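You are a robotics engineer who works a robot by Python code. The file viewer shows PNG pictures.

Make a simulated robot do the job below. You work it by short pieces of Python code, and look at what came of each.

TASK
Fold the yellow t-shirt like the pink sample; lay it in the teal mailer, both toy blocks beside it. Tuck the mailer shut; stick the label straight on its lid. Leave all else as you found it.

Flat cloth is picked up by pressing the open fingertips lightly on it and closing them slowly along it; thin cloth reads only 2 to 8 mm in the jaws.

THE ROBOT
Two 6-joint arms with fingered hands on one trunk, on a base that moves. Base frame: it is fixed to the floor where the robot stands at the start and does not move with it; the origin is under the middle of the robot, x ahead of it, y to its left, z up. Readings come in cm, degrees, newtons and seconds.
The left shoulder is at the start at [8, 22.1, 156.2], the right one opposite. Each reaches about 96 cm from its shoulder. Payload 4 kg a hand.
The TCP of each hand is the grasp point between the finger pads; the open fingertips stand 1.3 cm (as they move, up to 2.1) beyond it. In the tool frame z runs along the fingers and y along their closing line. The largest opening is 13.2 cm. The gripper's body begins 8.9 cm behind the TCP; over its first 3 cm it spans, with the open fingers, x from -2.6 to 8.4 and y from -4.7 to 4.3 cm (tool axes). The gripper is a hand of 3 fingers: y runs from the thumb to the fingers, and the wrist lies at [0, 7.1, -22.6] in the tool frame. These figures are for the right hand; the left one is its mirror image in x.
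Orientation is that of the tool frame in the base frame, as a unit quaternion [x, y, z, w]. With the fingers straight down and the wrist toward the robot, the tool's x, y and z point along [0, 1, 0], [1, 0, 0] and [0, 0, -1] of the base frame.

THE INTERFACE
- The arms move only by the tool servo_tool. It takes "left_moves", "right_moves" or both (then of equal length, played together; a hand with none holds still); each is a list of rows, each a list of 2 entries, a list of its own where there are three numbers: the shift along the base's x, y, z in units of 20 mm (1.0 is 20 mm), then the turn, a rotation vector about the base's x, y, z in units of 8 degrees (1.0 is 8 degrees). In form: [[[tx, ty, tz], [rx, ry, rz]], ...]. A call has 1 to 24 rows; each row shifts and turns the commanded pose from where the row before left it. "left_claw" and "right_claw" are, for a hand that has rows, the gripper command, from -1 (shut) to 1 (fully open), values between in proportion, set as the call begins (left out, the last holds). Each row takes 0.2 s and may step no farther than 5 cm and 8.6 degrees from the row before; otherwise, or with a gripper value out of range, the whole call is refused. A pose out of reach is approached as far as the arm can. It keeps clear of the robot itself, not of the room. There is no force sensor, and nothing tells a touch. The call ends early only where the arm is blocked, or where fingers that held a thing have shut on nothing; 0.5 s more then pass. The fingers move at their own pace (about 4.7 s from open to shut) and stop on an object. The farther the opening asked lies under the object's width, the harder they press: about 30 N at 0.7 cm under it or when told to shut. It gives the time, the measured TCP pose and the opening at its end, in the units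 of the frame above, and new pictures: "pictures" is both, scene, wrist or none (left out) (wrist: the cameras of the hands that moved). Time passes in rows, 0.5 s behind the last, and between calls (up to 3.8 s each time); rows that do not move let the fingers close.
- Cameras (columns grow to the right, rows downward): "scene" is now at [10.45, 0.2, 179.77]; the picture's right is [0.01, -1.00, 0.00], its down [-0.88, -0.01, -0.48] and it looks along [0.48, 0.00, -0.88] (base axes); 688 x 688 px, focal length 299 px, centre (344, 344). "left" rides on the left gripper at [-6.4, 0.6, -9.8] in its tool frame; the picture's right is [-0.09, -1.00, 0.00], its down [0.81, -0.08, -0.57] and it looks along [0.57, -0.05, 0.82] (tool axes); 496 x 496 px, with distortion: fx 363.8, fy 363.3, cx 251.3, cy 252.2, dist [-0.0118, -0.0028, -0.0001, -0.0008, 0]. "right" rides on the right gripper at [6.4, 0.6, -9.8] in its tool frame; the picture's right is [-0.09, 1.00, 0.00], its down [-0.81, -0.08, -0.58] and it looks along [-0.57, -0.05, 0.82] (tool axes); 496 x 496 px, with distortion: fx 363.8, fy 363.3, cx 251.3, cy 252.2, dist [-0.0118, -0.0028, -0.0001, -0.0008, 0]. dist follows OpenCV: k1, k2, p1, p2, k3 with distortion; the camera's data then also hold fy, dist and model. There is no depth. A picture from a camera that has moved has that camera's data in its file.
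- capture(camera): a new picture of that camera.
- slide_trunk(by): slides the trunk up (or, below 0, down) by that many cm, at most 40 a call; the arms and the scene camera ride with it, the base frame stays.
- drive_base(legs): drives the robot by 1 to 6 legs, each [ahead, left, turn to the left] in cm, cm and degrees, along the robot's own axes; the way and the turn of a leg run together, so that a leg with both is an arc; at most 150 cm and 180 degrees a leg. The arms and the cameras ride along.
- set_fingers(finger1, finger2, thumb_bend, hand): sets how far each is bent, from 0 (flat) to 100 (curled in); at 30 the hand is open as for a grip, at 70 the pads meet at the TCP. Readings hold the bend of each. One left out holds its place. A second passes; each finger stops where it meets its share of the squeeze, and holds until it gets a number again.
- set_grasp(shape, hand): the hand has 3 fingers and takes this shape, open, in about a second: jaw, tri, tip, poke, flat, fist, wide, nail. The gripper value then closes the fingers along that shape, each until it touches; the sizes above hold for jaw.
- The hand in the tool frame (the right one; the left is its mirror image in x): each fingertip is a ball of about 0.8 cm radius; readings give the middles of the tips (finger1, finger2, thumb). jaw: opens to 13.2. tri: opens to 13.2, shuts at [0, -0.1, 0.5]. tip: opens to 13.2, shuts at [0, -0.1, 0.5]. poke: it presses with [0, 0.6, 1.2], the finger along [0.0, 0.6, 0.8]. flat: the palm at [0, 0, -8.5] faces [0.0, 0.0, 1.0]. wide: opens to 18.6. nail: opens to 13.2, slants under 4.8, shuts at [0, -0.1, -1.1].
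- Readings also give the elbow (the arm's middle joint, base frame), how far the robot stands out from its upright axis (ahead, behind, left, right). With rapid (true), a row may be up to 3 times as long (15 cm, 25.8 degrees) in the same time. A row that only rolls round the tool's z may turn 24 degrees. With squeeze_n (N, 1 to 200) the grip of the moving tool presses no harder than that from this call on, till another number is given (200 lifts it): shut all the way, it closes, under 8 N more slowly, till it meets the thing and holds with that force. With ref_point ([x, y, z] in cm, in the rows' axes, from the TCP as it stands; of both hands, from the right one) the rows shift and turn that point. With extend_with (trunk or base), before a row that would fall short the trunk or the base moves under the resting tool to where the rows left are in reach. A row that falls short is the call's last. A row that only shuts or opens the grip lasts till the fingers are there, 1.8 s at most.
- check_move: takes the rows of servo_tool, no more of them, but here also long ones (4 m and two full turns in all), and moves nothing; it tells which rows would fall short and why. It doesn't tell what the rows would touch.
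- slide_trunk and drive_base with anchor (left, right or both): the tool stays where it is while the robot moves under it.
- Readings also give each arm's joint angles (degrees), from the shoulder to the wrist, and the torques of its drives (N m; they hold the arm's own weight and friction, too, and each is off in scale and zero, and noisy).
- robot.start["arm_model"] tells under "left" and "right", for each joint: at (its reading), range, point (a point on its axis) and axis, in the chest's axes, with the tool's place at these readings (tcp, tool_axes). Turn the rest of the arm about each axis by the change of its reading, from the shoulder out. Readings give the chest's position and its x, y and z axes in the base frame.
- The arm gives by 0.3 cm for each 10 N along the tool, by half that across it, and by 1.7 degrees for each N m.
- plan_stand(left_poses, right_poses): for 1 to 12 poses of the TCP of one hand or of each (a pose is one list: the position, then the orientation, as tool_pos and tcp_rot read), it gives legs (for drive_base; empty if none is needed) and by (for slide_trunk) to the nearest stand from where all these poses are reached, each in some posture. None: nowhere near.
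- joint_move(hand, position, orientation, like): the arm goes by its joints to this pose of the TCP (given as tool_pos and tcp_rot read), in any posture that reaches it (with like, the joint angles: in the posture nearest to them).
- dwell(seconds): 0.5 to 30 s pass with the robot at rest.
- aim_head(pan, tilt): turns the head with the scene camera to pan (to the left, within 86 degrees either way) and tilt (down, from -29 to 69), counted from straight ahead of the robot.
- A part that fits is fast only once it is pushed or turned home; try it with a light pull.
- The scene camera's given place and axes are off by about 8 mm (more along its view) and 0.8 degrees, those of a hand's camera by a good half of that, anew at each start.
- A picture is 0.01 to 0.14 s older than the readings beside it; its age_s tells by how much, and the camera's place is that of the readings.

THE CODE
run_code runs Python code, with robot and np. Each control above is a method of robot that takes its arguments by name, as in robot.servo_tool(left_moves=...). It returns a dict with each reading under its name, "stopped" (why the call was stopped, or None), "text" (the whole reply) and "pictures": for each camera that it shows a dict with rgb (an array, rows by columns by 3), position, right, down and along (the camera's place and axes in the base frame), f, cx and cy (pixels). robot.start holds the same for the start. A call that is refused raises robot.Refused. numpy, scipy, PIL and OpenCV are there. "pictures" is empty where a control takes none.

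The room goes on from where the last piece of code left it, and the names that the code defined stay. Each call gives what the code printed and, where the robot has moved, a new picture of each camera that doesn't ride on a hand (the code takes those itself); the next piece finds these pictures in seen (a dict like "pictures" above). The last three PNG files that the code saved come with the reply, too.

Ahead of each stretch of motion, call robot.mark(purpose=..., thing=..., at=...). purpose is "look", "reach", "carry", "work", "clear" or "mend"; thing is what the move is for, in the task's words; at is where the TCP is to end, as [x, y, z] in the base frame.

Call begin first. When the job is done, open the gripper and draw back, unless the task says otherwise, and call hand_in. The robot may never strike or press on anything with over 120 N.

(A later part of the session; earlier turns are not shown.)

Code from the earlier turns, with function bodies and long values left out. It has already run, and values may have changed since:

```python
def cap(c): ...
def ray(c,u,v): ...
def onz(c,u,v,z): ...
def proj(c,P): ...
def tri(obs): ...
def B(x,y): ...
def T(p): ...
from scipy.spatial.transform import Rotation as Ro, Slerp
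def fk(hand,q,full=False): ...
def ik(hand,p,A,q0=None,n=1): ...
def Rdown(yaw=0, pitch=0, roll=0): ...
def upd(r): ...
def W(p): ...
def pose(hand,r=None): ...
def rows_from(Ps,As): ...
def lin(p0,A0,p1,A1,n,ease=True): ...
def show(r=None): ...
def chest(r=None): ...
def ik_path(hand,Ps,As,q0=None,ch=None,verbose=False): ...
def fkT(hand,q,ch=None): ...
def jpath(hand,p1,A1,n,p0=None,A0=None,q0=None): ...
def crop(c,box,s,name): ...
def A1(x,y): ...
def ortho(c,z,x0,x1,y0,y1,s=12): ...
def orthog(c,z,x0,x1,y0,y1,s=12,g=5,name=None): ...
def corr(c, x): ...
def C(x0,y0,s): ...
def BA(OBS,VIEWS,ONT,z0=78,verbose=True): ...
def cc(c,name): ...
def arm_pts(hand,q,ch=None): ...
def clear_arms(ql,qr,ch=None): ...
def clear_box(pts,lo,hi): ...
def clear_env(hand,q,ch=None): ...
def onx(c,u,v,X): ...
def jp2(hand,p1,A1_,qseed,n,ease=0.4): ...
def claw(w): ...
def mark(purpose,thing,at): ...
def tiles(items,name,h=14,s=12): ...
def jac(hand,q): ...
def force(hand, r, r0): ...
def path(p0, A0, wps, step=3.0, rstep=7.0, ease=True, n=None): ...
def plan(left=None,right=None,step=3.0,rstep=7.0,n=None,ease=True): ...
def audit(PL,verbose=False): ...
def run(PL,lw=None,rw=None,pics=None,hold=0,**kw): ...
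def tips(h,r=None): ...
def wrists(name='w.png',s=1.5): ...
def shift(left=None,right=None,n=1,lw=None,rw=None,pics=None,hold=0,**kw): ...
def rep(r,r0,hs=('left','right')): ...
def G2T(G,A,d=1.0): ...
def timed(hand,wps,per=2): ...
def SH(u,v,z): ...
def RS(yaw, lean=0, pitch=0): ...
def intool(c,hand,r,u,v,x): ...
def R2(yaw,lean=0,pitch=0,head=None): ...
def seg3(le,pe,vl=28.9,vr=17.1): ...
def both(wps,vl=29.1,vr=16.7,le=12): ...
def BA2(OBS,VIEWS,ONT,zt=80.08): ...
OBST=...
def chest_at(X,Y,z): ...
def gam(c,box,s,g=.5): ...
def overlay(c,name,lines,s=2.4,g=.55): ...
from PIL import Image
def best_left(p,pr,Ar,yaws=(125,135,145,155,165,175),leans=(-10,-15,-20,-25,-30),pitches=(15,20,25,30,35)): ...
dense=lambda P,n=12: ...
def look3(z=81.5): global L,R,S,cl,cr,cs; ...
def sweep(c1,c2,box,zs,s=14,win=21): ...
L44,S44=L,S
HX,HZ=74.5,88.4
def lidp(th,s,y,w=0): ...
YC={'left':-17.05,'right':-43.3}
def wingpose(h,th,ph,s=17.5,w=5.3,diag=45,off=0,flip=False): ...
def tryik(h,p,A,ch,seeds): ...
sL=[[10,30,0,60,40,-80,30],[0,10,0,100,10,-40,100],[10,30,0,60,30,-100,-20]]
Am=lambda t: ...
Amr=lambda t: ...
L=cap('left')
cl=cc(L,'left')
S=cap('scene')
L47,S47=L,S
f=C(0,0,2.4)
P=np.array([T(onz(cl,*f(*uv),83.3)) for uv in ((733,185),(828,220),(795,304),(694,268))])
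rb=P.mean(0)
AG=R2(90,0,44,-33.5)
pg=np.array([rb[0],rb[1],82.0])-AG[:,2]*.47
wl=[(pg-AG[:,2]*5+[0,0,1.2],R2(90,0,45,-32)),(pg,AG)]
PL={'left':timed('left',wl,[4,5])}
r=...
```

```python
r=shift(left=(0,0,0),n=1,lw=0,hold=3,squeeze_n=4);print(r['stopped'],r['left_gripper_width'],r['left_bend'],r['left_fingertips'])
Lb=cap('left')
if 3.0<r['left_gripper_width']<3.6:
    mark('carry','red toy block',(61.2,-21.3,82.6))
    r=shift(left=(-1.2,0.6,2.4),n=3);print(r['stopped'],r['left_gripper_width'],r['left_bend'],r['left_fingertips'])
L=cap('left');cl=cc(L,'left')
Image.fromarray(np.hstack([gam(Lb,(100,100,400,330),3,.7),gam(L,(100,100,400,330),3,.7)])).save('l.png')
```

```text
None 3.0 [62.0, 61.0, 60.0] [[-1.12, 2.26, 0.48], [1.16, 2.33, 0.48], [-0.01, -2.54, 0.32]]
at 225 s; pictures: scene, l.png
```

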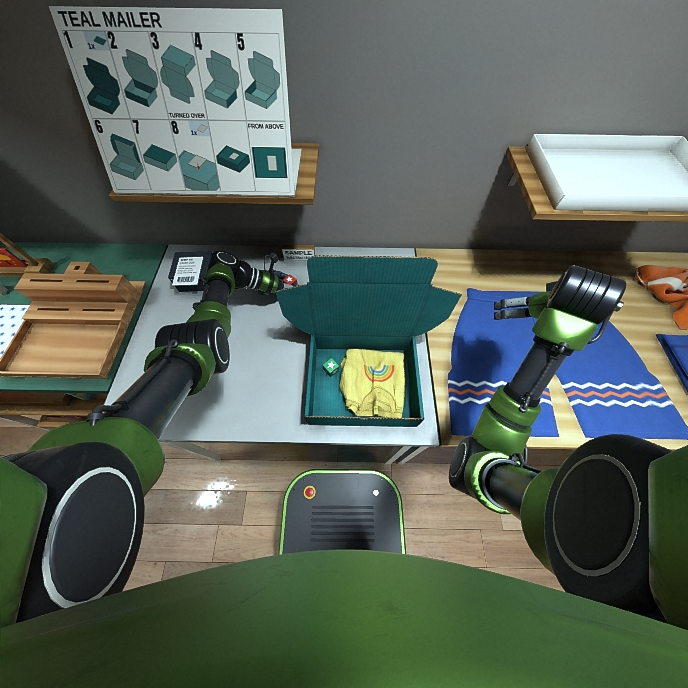

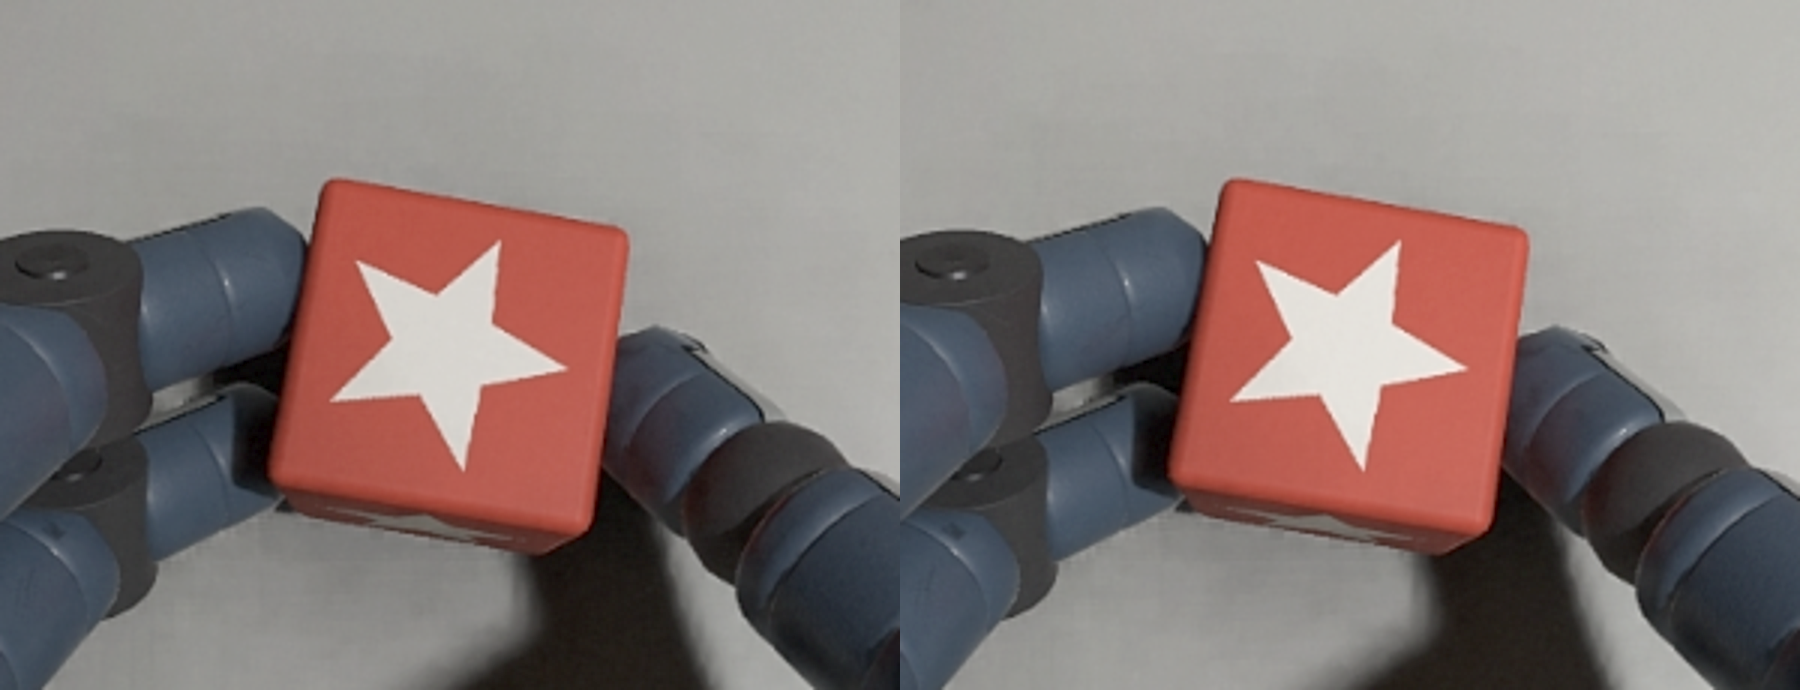

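```python
mark('carry','red toy block',(61.2,-21.3,82.6))
r=shift(left=(-1.2,0.6,2.4),n=3);print(r['stopped'],r['left_gripper_width'],r['left_bend'],r['left_fingertips'])
L=cap('left');cl=cc(L,'left')
Image.fromarray(np.hstack([gam(Lb,(100,100,400,330),3,.7),gam(L,(100,100,400,330),3,.7)])).save('l.png')
Rz=Ro.from_euler('z',-38,degrees=True).as_matrix()
blk=np.array([[sx*1.63,sy*1.63,sz*1.6] for sx in(-1,1) for sy in(-1,1) for sz in(-1,1)])@Rz.T+[rb[0],rb[1],81.7]
blkT=(blk-pg)@AG
for Xb,zc in ((8,137.2),(8,158),(10,158)):
  ch=chest_at(Xb,-30,zc)
  for pt,hd in ((44,42),(38,45),(34,48)):
    A=R2(90,0,pt,hd);b=blkT@A.T
    pp=np.array([62-b[:,0].mean(),-21.0-b[:,1].mean(),80.5-b[:,2].min()])
    q,e=tryik('left',pp,A,ch,sL[1:2]);print(Xb,zc,pt,hd,q.round(),round(e,2),clear_env('left',q,ch))
```

```text
None 3.0 [62.0, 61.0, 60.0] [[-1.12, 2.26, 0.48], [1.16, 2.33, 0.48], [-0.01, -2.54, 0.32]]
8 137.2 44 42 [-32.  -6.   0. 101. -29. -45. 159.] 0.0 {'lid': 11.1, 'wingL': 13.2, 'wingLlow': 12.6, 'wingR': 20.2, 'wallL': 2.2, 'wallR': 12.3, 'wallF': 0.3, 'wallB': 10.4, 'shelf': 37.4}
8 137.2 38 45 [-30.  -4.   0. 102. -23. -50. 158.] 0.0 {'lid': 10.5, 'wingL': 11.9, 'wingLlow': 11.9, 'wingR': 19.7, 'wallL': 2.1, 'wallR': 12.9, 'wallF': 1.7, 'wallB': 10.4, 'shelf': 36.2}
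8 137.2 34 48 [-29.  -2.   0. 102. -20. -53. 160.] 0.0 {'lid': 10.0, 'wingL': 11.1, 'wingLlow': 11.1, 'wingR': 19.4, 'wallL': 2.1, 'wallR': 13.3, 'wallF': 2.7, 'wallB': 10.0, 'shelf': 35.5}
8 158 44 42 [-27.   3.   0.  61. -38. -15. 172.] 4.15 {'lid': 10.6, 'wingL': 11.3, 'wingLlow': 11.2, 'wingR': 20.8, 'wallL': 0.4, 'wallR': 14.8, 'wallF': 2.5, 'wallB': 10.0, 'shelf': 35.2}
8 158 38 45 [-26.   4.   0.  61. -33. -18. 172.] 2.93 {'lid': 10.1, 'wingL': 10.6, 'wingLlow': 10.6, 'wingR': 20.5, 'wallL': 0.8, 'wallR': 14.8, 'wallF': 3.1, 'wallB': 10.1, 'shelf': 34.7}
8 158 34 48 [-25.   5.   0.  61. -29. -20. 172.] 2.49 {'lid': 9.6, 'wingL': 10.0, 'wingLlow': 10.0, 'wingR': 20.1, 'wallL': 0.9, 'wallR': 15.0, 'wallF': 3.7, 'wallB': 9.7, 'shelf': 34.3}
10 158 44 42 [-28.  -0.   0.  64. -38. -16. 172.] 4.38 {'lid': 10.4, 'wingL': 11.0, 'wingLlow': 11.1, 'wingR': 20.8, 'wallL': 0.3, 'wallR': 15.0, 'wallF': 2.6, 'wallB': 9.9, 'shelf': 35.0}
10 158 38 45 [-27.   1.   0.  64. -32. -19. 172.] 3.17 {'lid': 9.9, 'wingL': 10.3, 'wingLlow': 10.4, 'wingR': 20.5, 'wallL': 0.7, 'wallR': 14.9, 'wallF': 3.3, 'wallB': 9.9, 'shelf': 34.5}
10 158 34 48 [-26.   2.   0.  64. -28. -21. 172.] 2.74 {'lid': 9.5, 'wingL': 9.8, 'wingLlow': 9.8, 'wingR': 20.1, 'wallL': 0.8, 'wallR': 15.1, 'wallF': 3.9, 'wallB': 9.6, 'shelf': 34.1}
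at 227 s; pictures: scene, l.png
```

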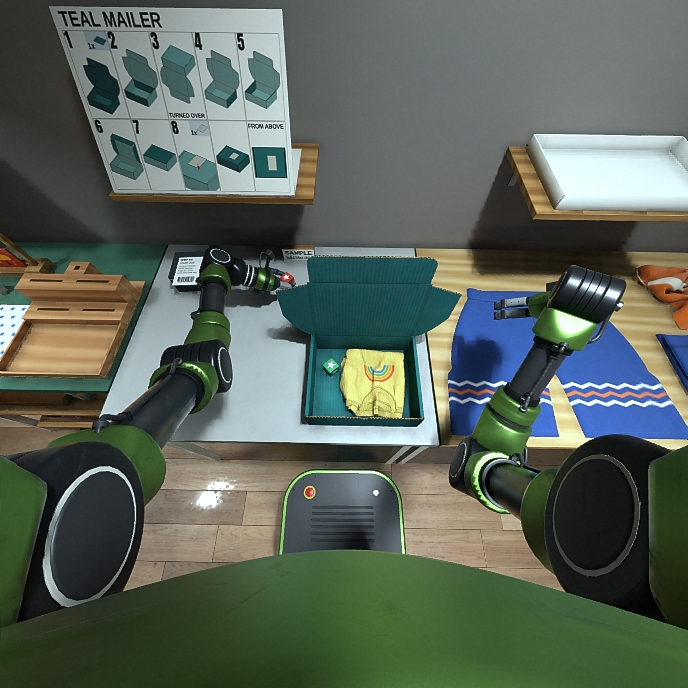

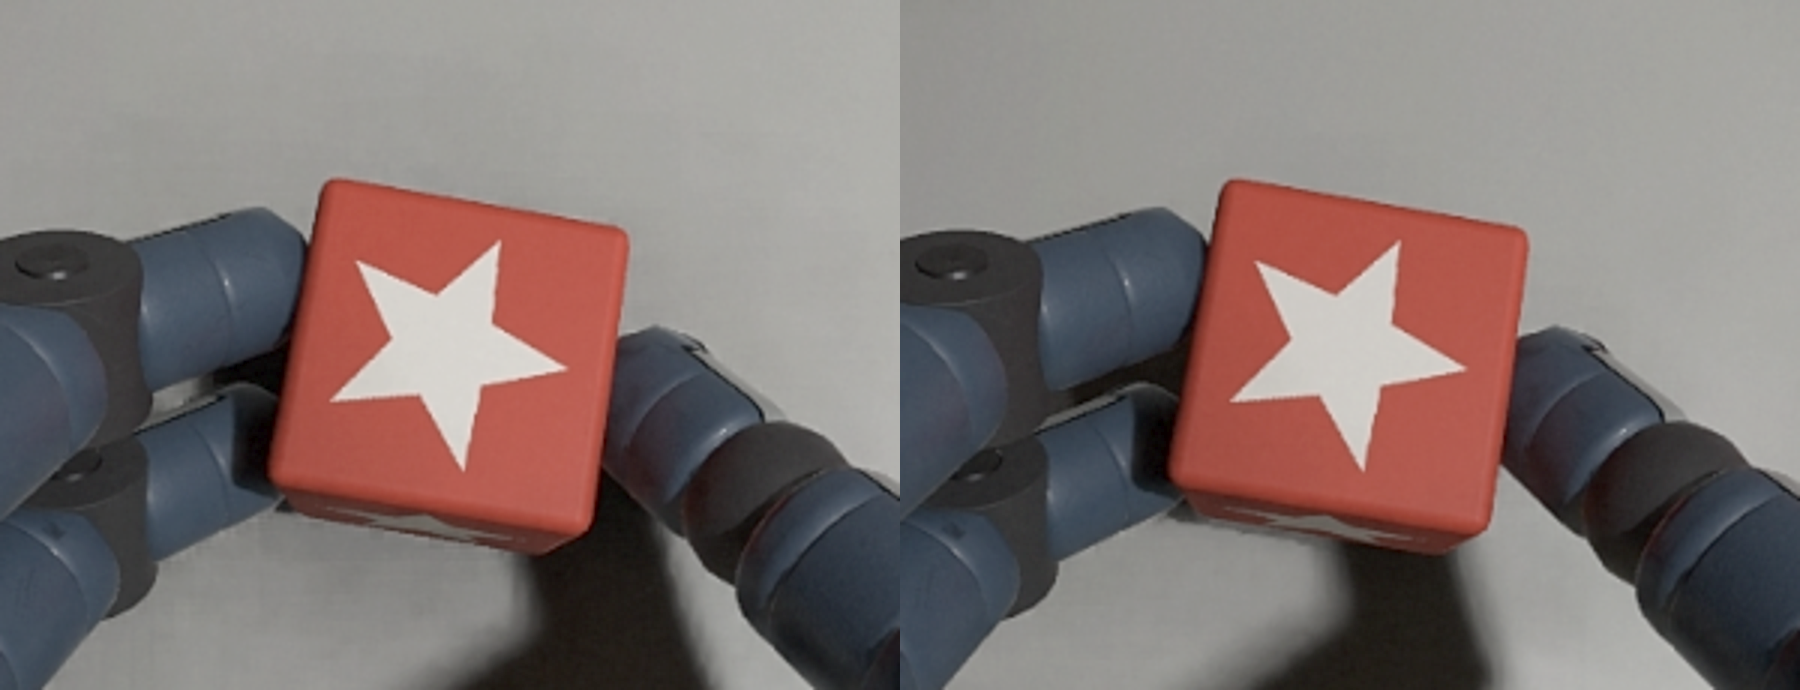

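```python
p0,A0=pose('left')
wl=[((91,-1,91),R2(90,0,44,-28)),((80,3.5,95),R2(90,0,44,-12))]
PL={'left':timed('left',wl,[4,4])};Q=audit(PL)
print([min(clear_env('left',Q['left'][-1],chest_at(22.1-15*t,-25-5*t,137.2)).values()) for t in (0,.25,.5,.75,1)])
r=robot.check_move(left_moves=rows_from(*PL['left']));print(r['text'][:100])
if r['text'].startswith('every row'):
    mark('carry','red toy block',(61.5,-21.4,82.6))
    r=run(PL);print(r['stopped'],r['left_gripper_width'])
    if not r['stopped']:
        r=upd(robot.drive_base(legs=[[-15.3,-5.2,0]]));print(r['stopped'],r['left_gripper_width']);show()
    L=cap('left');cl=cc(L,'left');S=cap('scene');cs=cc(S,'scene');L48,S48=L,S
    Image.fromarray(gam(L,(0,0,496,496),2,.7)).save('l.png')
```

```text
left n 8 ikerr 0.0 qend [  25.    5.    0.  110.   58. -101.   56.] maxdq 10.0 env {'lid': 16.2, 'wingL': 9.1, 'wingLlow': 11.6, 'wingR': 38.8, 'wallL': 17.0, 'wallR': 38.8, 'wallF': 18.2, 'wallB': 17.0, 'shelf': 6.5}
arms 31.2
[9.1, 8.0, 8.2, 8.9, 10.3]
every row is in reach
left fingertips at the last pose, as now bent (base frame): [[71.4, 40.1, 95.5
None 3.0
None 3.0
t 231.1 base [  7.05 -30.26] 25.1 chest z 137.19
left [64.86 -1.71 95.03] z [ 0.68 -0.15 -0.72] y [ 0.21  0.98 -0.  ] w 3.0 q [25.0, 4.7, 0.0, 110.8, 58.4, -101.9, 56.7]
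right [ 57.69 -68.22 102.98] z [ 0.46  0.24 -0.86] y [-0.11  0.97  0.22] w 2.8 q [24.8, 8.4, 0.0, 130.5, -13.0, -102.9, -115.3]
at 231 s; pictures: scene, l.png
```

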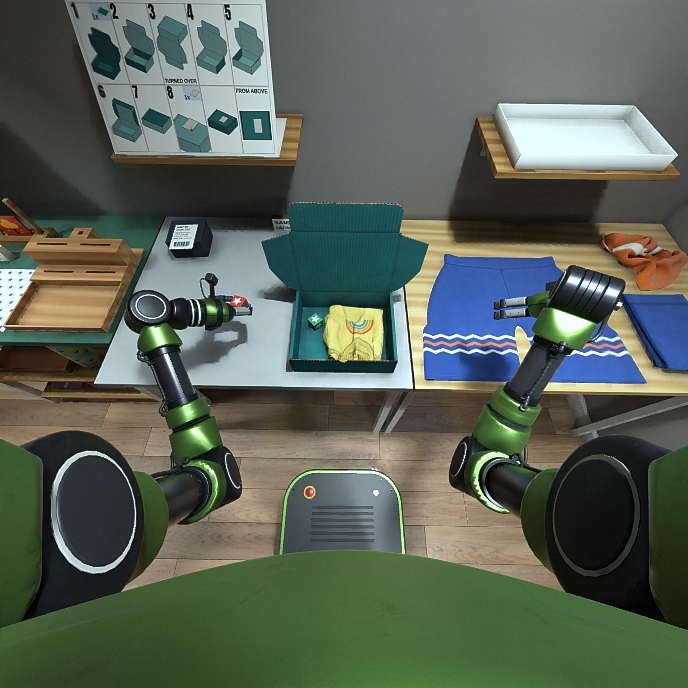

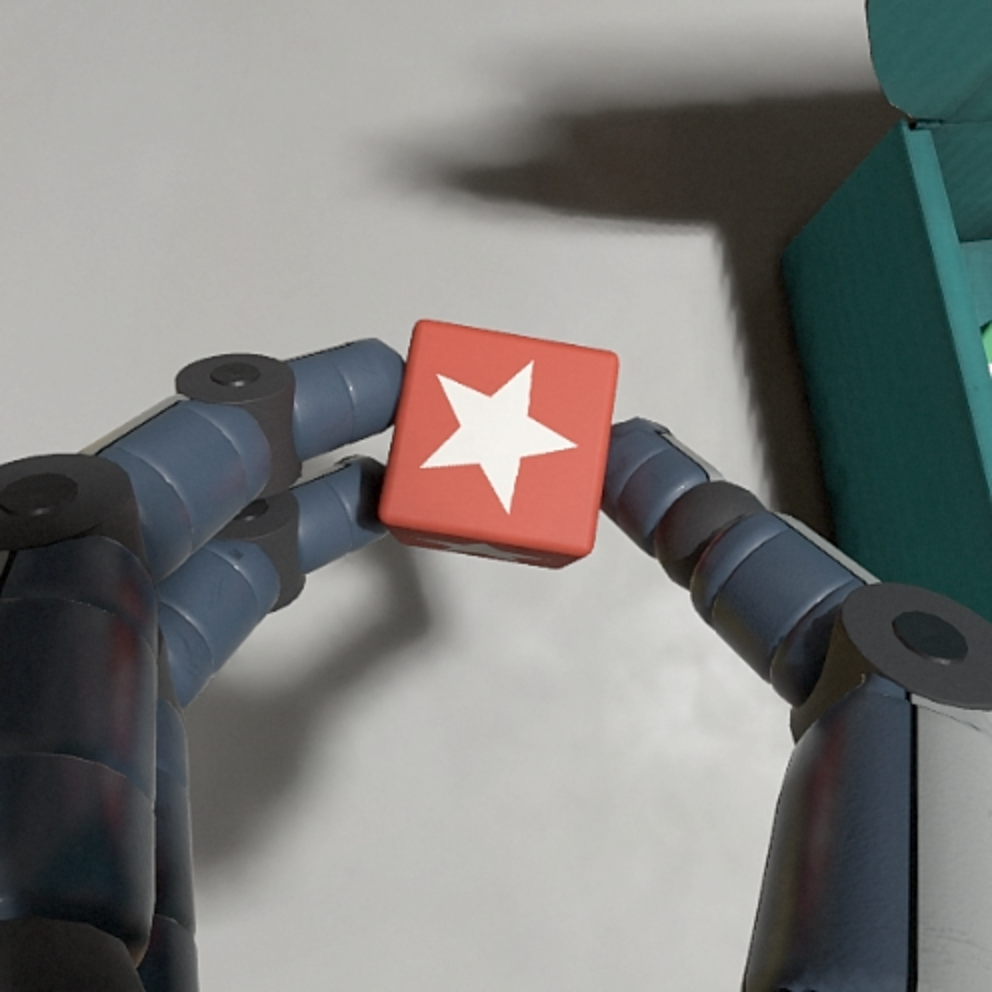

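```python
Image.fromarray(np.hstack([orthog(cc(S44,'scene'),88.25,48,80,-48,-12,22,g=2),orthog(cs,88.25,48,80,-48,-12,22,g=2)])).save('o.png')
print('left cam back corner',T(onz(cl,903/2,123/2,88.25)),T(onz(cl,785/2,258/2,80.1)))
AP=R2(90,0,37,46);b=blkT@AP.T
pp=np.array([61.8-b[:,0].mean(),-20.9-b[:,1].mean(),80.5-b[:,2].min()]);print(pp,(pp+b).min(0),(pp+b).max(0))
p0,A0=pose('left')
sl=Slerp([0,1],Ro.from_matrix([A0,AP]));Am=lambda t:sl(t).as_matrix()
wl=[((62.5,-12,95),Am(.45)),((61.5,-20.5,92.5),Am(.88)),(pp+[-.2,-.2,4.5],AP),(pp,AP)]
PL={'left':timed('left',wl,[4,4,3,4])};Q=audit(PL);print(Q['left'][:,6].round())
print([round(float(clear_box(np.c_[p+blkT@A.T,np.zeros(8)],*OBST['wallL'])),1) for p,A in zip(*PL['left'])])
r=robot.check_move(left_moves=rows_from(*PL['left']));print(r['text'][:100])
```

```text
left cam back corner [ 75.1  -16.    88.25] [ 74.92 -16.04  80.1 ]
[ 61.63 -21.08  82.97] [ 59.37 -23.33  80.5 ] [ 64.23 -18.47  84.1 ]
left n 15 ikerr 0.0 qend [-29.  -2.   0. 101. -21. -50. 158.] maxdq 13.0 env {'lid': 10.3, 'wingL': 9.0, 'wingLlow': 9.5, 'wingR': 19.7, 'wallL': 2.1, 'wallR': 13.1, 'wallF': 1.8, 'wallB': 10.5, 'shelf': 30.4}
arms 26.2
[ 57.  64.  72.  82.  92. 105. 118. 131. 142. 146. 151. 155. 156. 156.
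 157. 158.]
[12.6, 10.2, 8.1, 6.3, 4.9, 4.1, 3.5, 2.7, 2.2, 1.8, 2.1, 1.9, 1.9, 1.8, 1.8, 1.7]
every row is in reach
left fingertips at the last pose, as now bent (base frame): [[63.0, 9.4, 83.3]
at 231 s; pictures: scene, o.png
```

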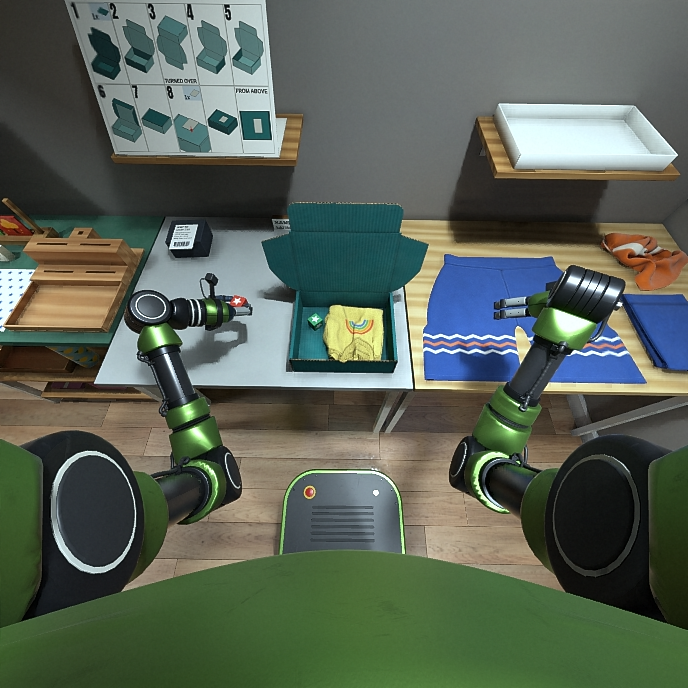

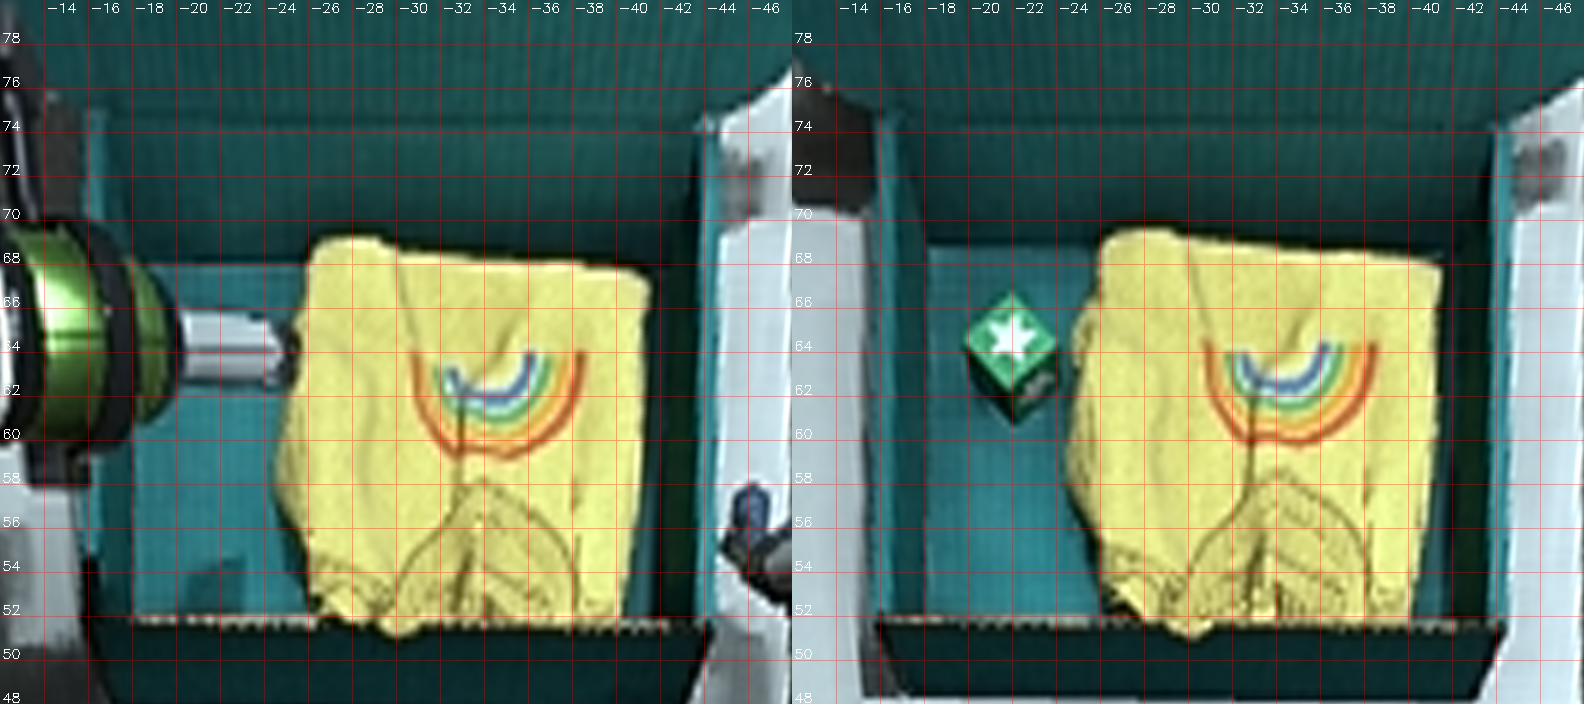

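```python
mark('carry','red toy block',pp)
r=run(PL);print(r['stopped'],r['left_gripper_width']);show()
L=cap('left');cl=cc(L,'left');L49=L
Image.fromarray(gam(L,(0,0,496,496),2,.55)).save('l.png')
```

```text
None 2.92
t 234.5 base [  7.06 -30.27] 25.1 chest z 137.2
left [ 61.56 -21.13  83.  ] z [ 0.42  0.44 -0.8 ] y [-0.72  0.7   0.  ] w 2.92 q [-29.4, -2.7, 0.0, 101.5, -21.9, -50.4, 157.9]
right [ 57.63 -68.29 103.  ] z [ 0.46  0.24 -0.86] y [-0.11  0.97  0.22] w 2.8 q [24.8, 8.4, 0.0, 130.5, -13.0, -102.9, -115.2]
at 235 s; pictures: scene, l.png
```

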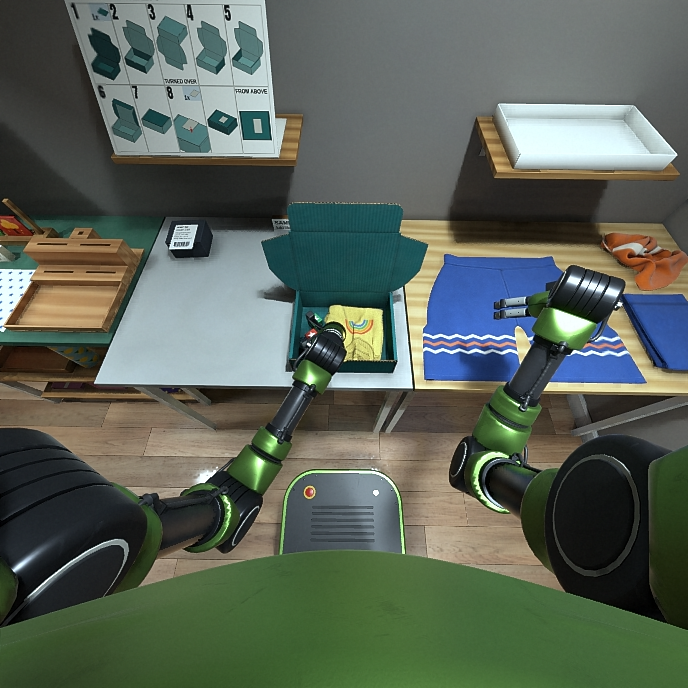

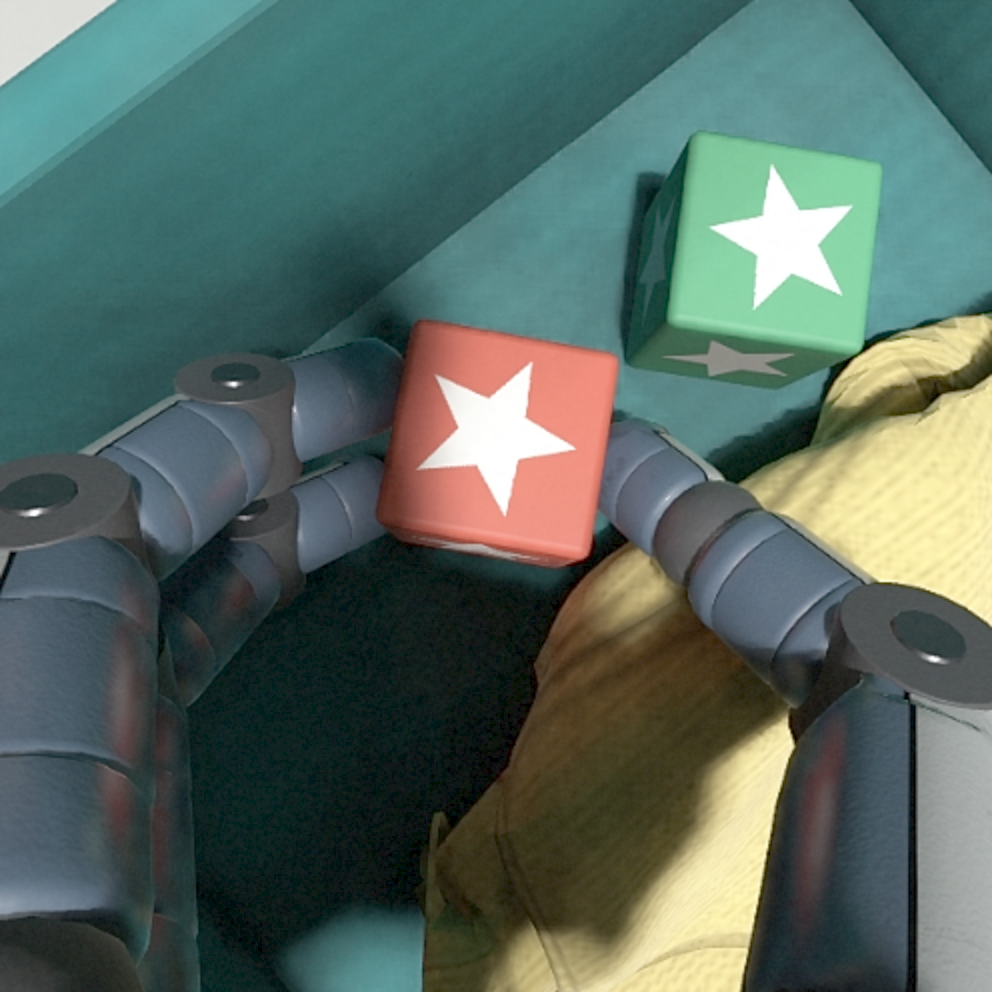

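```python
HXs={'left':74.7,'right':74.3}
def wp(h,th,o,n,s,head,pitch):
    # pinch centre in lid coordinates (o outward, n toward the box, s up the lid); hand by head (>0 = turned outward) and pitch
    sg=1 if h=='left' else -1;t=np.radians(th)
    u=np.array([-np.cos(t),0,np.sin(t)]);nn=np.array([-np.sin(t),0,-np.cos(t)])
    P=np.array([HXs[h],YC[h],HZ])+u*s+nn*n+np.array([0,sg*o,0])
    A=R2(90*sg,0,pitch,head*sg)
    return P-A[:,2]*.45,A
def arc(h,th,ph,head,pitch,w=4.4,s=16.8): return wp(h,th,w*np.cos(np.radians(ph)),w*np.sin(np.radians(ph)),s,head,pitch)
for zc in (152,158):
  ch=chest_at(7.06,-30.27,zc)
  for h in ('left','right'):
    seq=[wp(h,90,11.5,-.3,19,-40,45),wp(h,90,4.2,-.3,16.8,-42,45),arc(h,90,30,-42,45),arc(h,90,60,-22,45),arc(h,90,100,8,45),arc(h,90,120,22,45),arc(h,65,95,3,52),arc(h,45,92,0,66)]
    Q,E=ik_path(h,[s[0] for s in seq],[s[1] for s in seq],q0=[10,20,0,70,50,-100,20],ch=ch)
    print(zc,h,E.round(1));print(Q[:,[0,1,3,4,5,6]].round().astype(int).tolist())
```

```text
152 left [0. 0. 0. 0. 0. 0. 0. 0.]
[[20, 28, 73, 59, -112, 32], [12, 25, 74, 58, -107, 33], [13, 21, 80, 59, -108, 35], [8, 10, 96, 56, -90, 52], [-7, 2, 106, 33, -60, 84], [-15, 3, 104, 13, -52, 108], [-6, -12, 111, 44, -52, 66], [-5, -20, 101, 72, -38, 25]]
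152 right [0. 0. 0. 0. 0. 0. 0. 0.]
[[19, 28, 74, 59, -112, 32], [12, 25, 75, 58, -107, 33], [12, 21, 81, 59, -108, 35], [7, 9, 97, 56, -90, 52], [-8, 1, 107, 33, -60, 85], [-16, 3, 105, 13, -52, 108], [-6, -12, 111, 43, -52, 67], [-5, -21, 102, 72, -37, 25]]
158 left [0. 0. 0. 0. 0. 0. 0. 0.]
[[20, 28, 63, 56, -107, 23], [12, 26, 63, 56, -101, 24], [13, 21, 70, 57, -103, 26], [8, 9, 87, 56, -85, 44], [-7, 1, 97, 37, -52, 77], [-15, 2, 95, 16, -42, 104], [-6, -12, 100, 50, -45, 57], [-5, -17, 88, 85, -36, 9]]
158 right [0. 0. 0. 0. 0. 0. 0. 0.]
[[19, 28, 64, 56, -107, 23], [12, 25, 64, 56, -101, 24], [12, 21, 71, 57, -103, 26], [8, 8, 88, 56, -85, 44], [-8, 0, 98, 37, -52, 78], [-16, 2, 96, 15, -42, 105], [-6, -12, 101, 50, -45, 57], [-5, -17, 89, 85, -35, 9]]
at 235 s; pictures: none, as the robot has not moved
```

```python
DZ=18
p0,A0=pose('left')
pL,AL=wp('left',90,13,0.8,23,-28,45);pL=pL-[0,0,DZ]
pR,AR=wp('right',90,13,0.8,23,-28,45);pR=pR-[0,0,DZ]
print(pL,pR)
sl=Slerp([0,1],Ro.from_matrix([A0,AL]));Am=lambda t:sl(t).as_matrix()
wl=[(p0+[0,0,.1],A0),(p0+[-.8,-.4,5],A0),((62,-19.5,93.5),Am(.15)),((66,-9,95),Am(.62)),(pL,AL)]
PLl=timed('left',wl,[3,3,3,6,6])
Ps,As,Qs=jp2('right',pR,AR,[20,28,0,70,55,-105,35],21)
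PL={'left':PLl,'right':(Ps,As)}
Q=audit(PL)
print(np.array(Ps).round(1)[::3]);print(Q['right'].round()[::3])
rr=rows_from(Ps,As);print(max(np.linalg.norm(x[0])*2 for x in rr),max(np.linalg.norm(x[1])*8 for x in rr))
print([min(clear_env(h,Q[h][-1],chest_at(7.06,-30.27,137.2+DZ*t)).values()) for h in ('left','right') for t in (0,.25,.5,.75,1)])
```

```text
[73.62 -3.9  93.72] [ 73.22 -56.45  93.72]
left n 21 ikerr 0.0 qend [  21.   21.    0.   85.   60. -106.   42.] maxdq 12.0 env {'lid': 8.8, 'wingL': 3.8, 'wingLlow': 5.9, 'wingR': 19.8, 'wallL': 2.1, 'wallR': 13.0, 'wallF': 1.8, 'wallB': 10.3, 'shelf': 22.0}
right n 21 ikerr 0.0 qend [  20.   21.    0.   86.   60. -106.   43.] maxdq 9.0 env {'lid': 11.1, 'wingL': 37.0, 'wingLlow': 37.1, 'wingR': 3.3, 'wallL': 37.9, 'wallR': 11.4, 'wallF': 20.0, 'wallB': 11.4, 'shelf': 44.9}
arms 25.2
[[ 57.6 -68.3 103. ]
 [ 61.6 -65.7 102.8]
 [ 66.1 -63.1 102.9]
 [ 70.1 -61.4 102.7]
 [ 73.1 -60.5 101.2]
 [ 74.4 -59.6  98.5]
 [ 74.3 -58.2  95.7]
 [ 73.2 -56.5  93.7]]
[[  24.    9.    0.  130.  -13. -103. -115.]
 [  24.   10.    0.  125.   -5. -103.  -98.]
 [  23.   12.    0.  119.    5. -104.  -76.]
 [  23.   14.    0.  111.   17. -104.  -50.]
 [  22.   16.    0.  104.   29. -105.  -23.]
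 [  21.   18.    0.   97.   41. -105.    3.]
 [  21.   20.    0.   90.   52. -106.   25.]
 [  20.   21.    0.   86.   60. -106.   43.]]
1.742419358053015 9.734392179530904
[4.0, 3.9, 3.9, 3.9, 4.8, 3.3, 3.3, 3.3, 3.3, 4.2]
at 235 s; pictures: none, as the robot has not moved
```

```python
PLl=timed('left',wl,[3,3,4,7,7])
Ps,As,Qs=jp2('right',pR,AR,[20,28,0,70,55,-105,35],24,ease=.3)
PL={'left':PLl,'right':(Ps,As)}
Q=audit(PL)
for h in PL:
    rr=rows_from(*PL[h]);print(max(np.linalg.norm(x[0])*2 for x in rr),max(np.linalg.norm(x[1])*8 for x in rr))
r=robot.check_move(left_moves=rows_from(*PL['left']),right_moves=rows_from(*PL['right']));print(r['text'][:100])
if r['text'].startswith('every row'):
    mark('clear','red toy block',pL)
    r=run(PL,lw=4.8,rw=5.0);print(r['stopped'])
    S=cap('scene');cs=cc(S,'scene');S50=S
    Image.fromarray(gam(S,(280,280,410,380),8,.6)).save('s.png')
    if not r['stopped']:
        mark('reach','wings of the teal mailer',pL+[0,0,DZ])
        r=upd(robot.slide_trunk(by=DZ));print(r['stopped'])
    show()
    L=cap('left');R=cap('right');cl=cc(L,'left');cr=cc(R,'right');L51,R51=L,R
    Image.fromarray(np.hstack([gam(L,(0,0,496,496),1.8,.6),gam(R,(0,0,496,496),1.8,.6)])).save('w.png')
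```

```text
left n 24 ikerr 0.0 qend [  21.   21.    0.   85.   60. -106.   42.] maxdq 10.0 env {'lid': 8.8, 'wingL': 3.8, 'wingLlow': 5.9, 'wingR': 19.8, 'wallL': 2.1, 'wallR': 13.0, 'wallF': 1.8, 'wallB': 10.3, 'shelf': 22.0}
right n 24 ikerr 0.0 qend [  20.   21.    0.   86.   60. -106.   43.] maxdq 8.0 env {'lid': 11.1, 'wingL': 37.0, 'wingLlow': 37.1, 'wingR': 3.3, 'wallL': 37.9, 'wallR': 11.4, 'wallF': 20.0, 'wallB': 11.4, 'shelf': 44.9}
arms 25.2
2.0571654659363734 4.985615344822011
1.5357455592892504 8.171614482557048
every row is in reach
left fingertips at the last pose, as now bent (base frame): [[69.5, 30.4, 94.2
None
None
t 243.4 base [  7.06 -30.27] 25.1 chest z 155.19
left [ 73.74  -3.83 111.58] z [ 0.62 -0.33 -0.71] y [ 0.47  0.88 -0.  ] w 4.72 q [20.9, 20.9, 0.0, 85.6, 60.0, -105.8, 42.5]
right [ 73.19 -56.39 111.58] z [ 0.62  0.33 -0.71] y [ 0.47 -0.88 -0.  ] w 5.0 q [20.6, 20.5, 0.0, 86.5, 59.8, -106.4, 42.9]
at 243 s; pictures: scene, s.png, w.png
```

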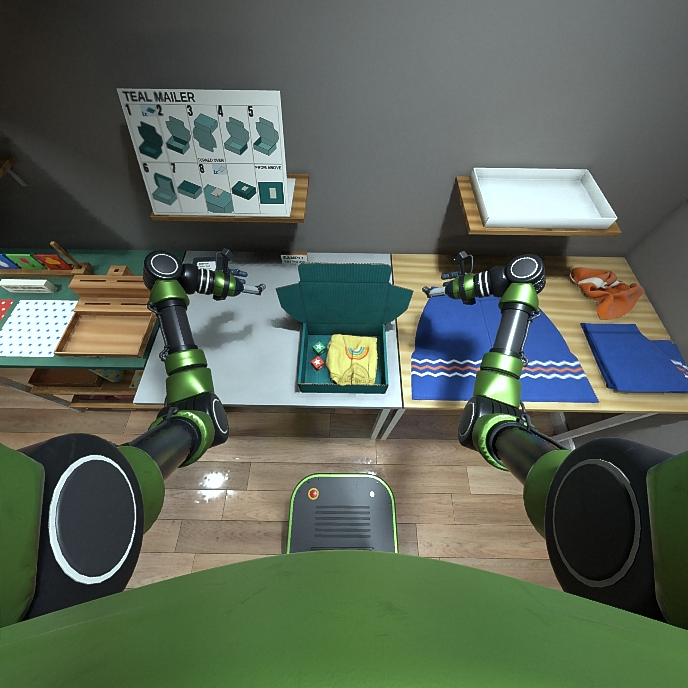

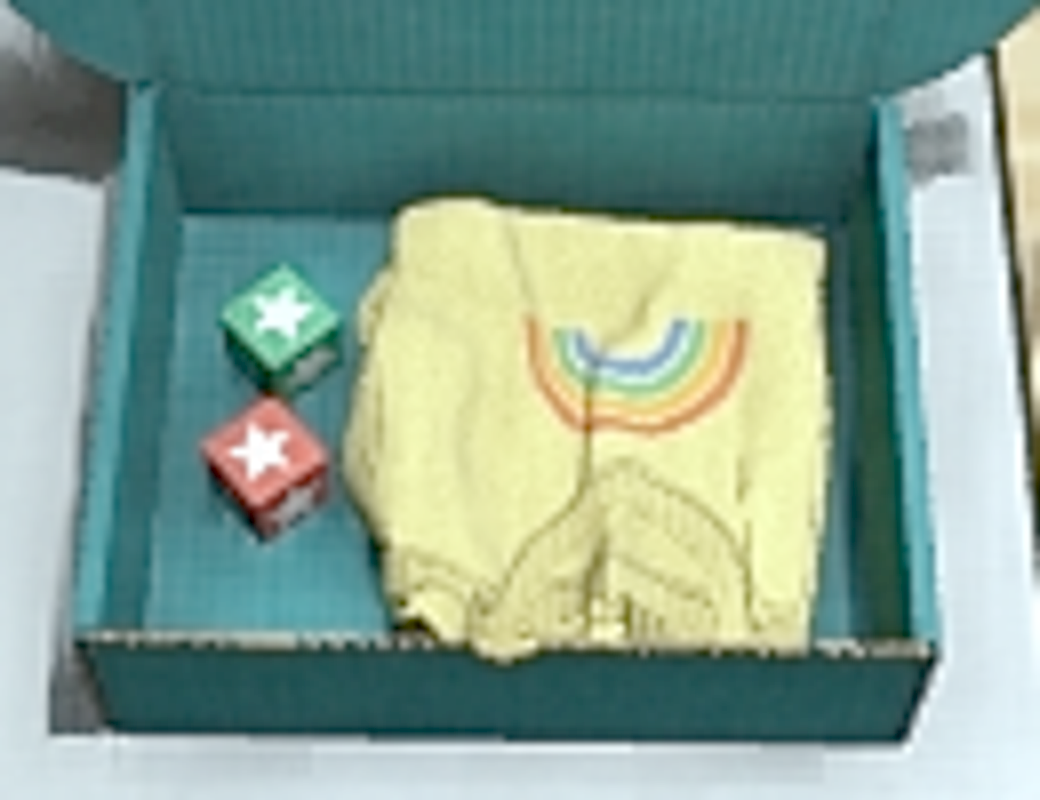

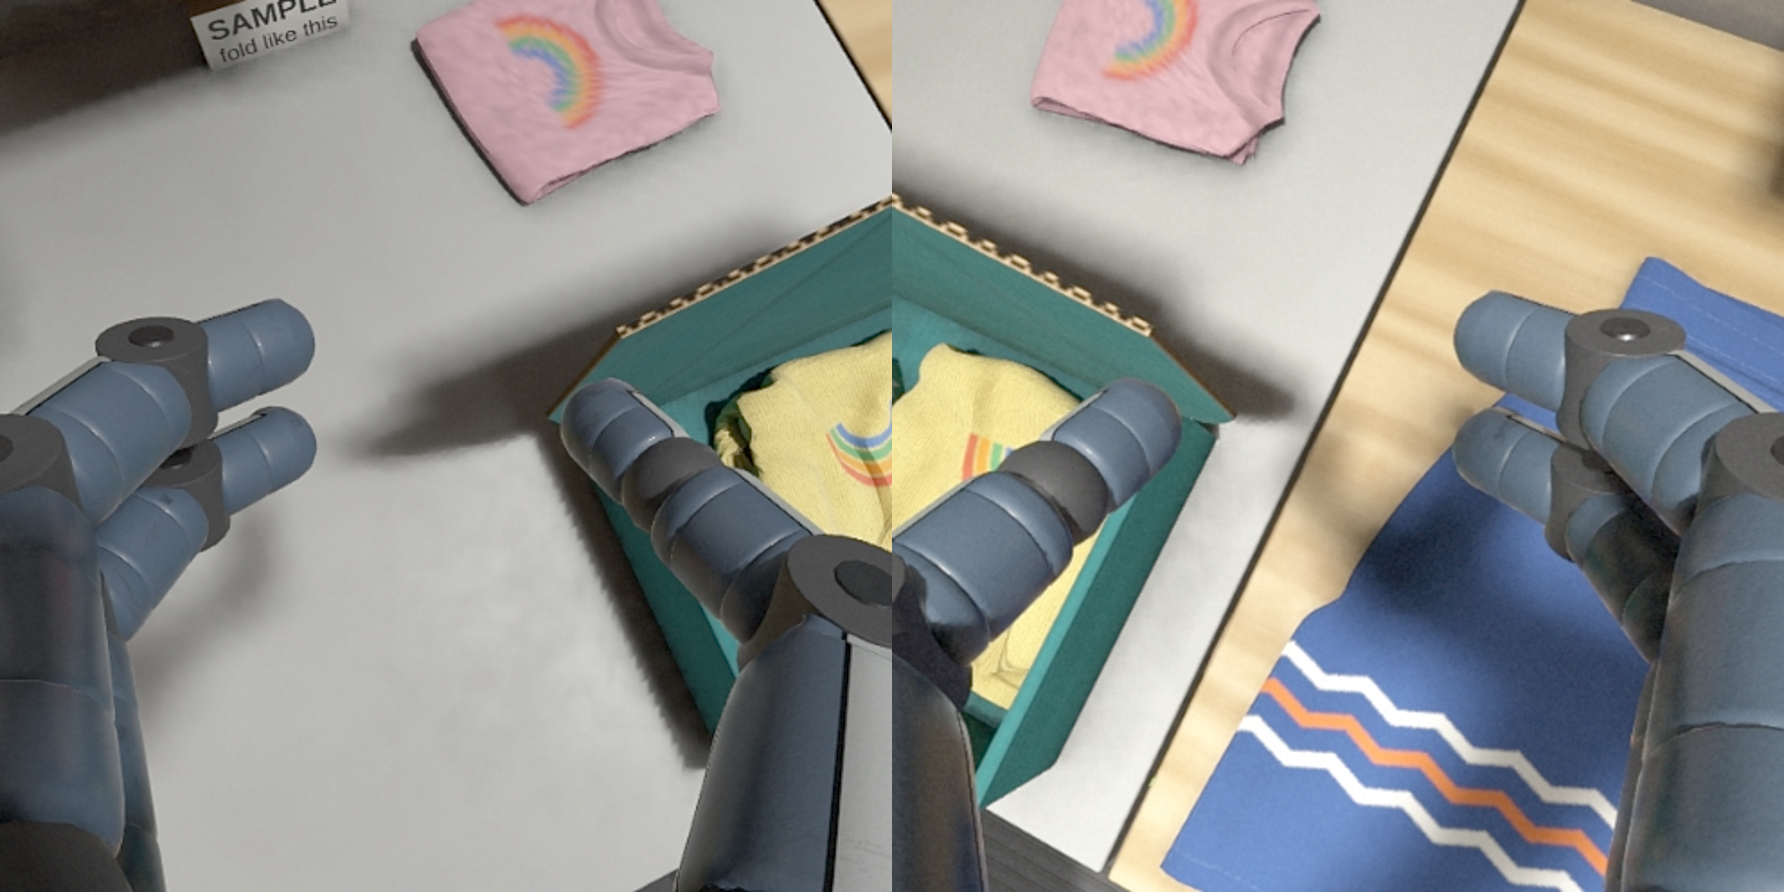

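```python
S=cap('scene');cs=cc(S,'scene');S51=S
Image.fromarray(np.hstack([gam(S50,(250,190,440,310),5,.6),gam(S47,(275,240,465,360),5,.6)])).save('a.png')
o1=orthog(cl,81.5,86,114,-43,-12,24,g=5);o2=orthog(cs,82.0,50,78,-46,-15,24,g=5)
Image.fromarray(np.hstack([o1,o2])).save('o.png')
for z in (106.5,107,107.5): print(z,T(onz(cl,620/1.8-.5,333/1.8-.5,z)),T(onz(cr,(1152-893)/1.8-.5,330/1.8-.5,z)))
print(T(L['position']),T(R['position']))
```

```text
106.5 [ 75.17 -10.1  106.5 ] [ 74.63 -50.25 106.5 ]
107 [ 75.06  -9.87 107.  ] [ 74.54 -50.5  107.  ]
107.5 [ 74.96  -9.63 107.5 ] [ 74.44 -50.76 107.5 ]
[ 71.87  -2.17 123.01] [ 71.36 -58.01 123.01]
at 243 s; pictures: a.png, o.png
```

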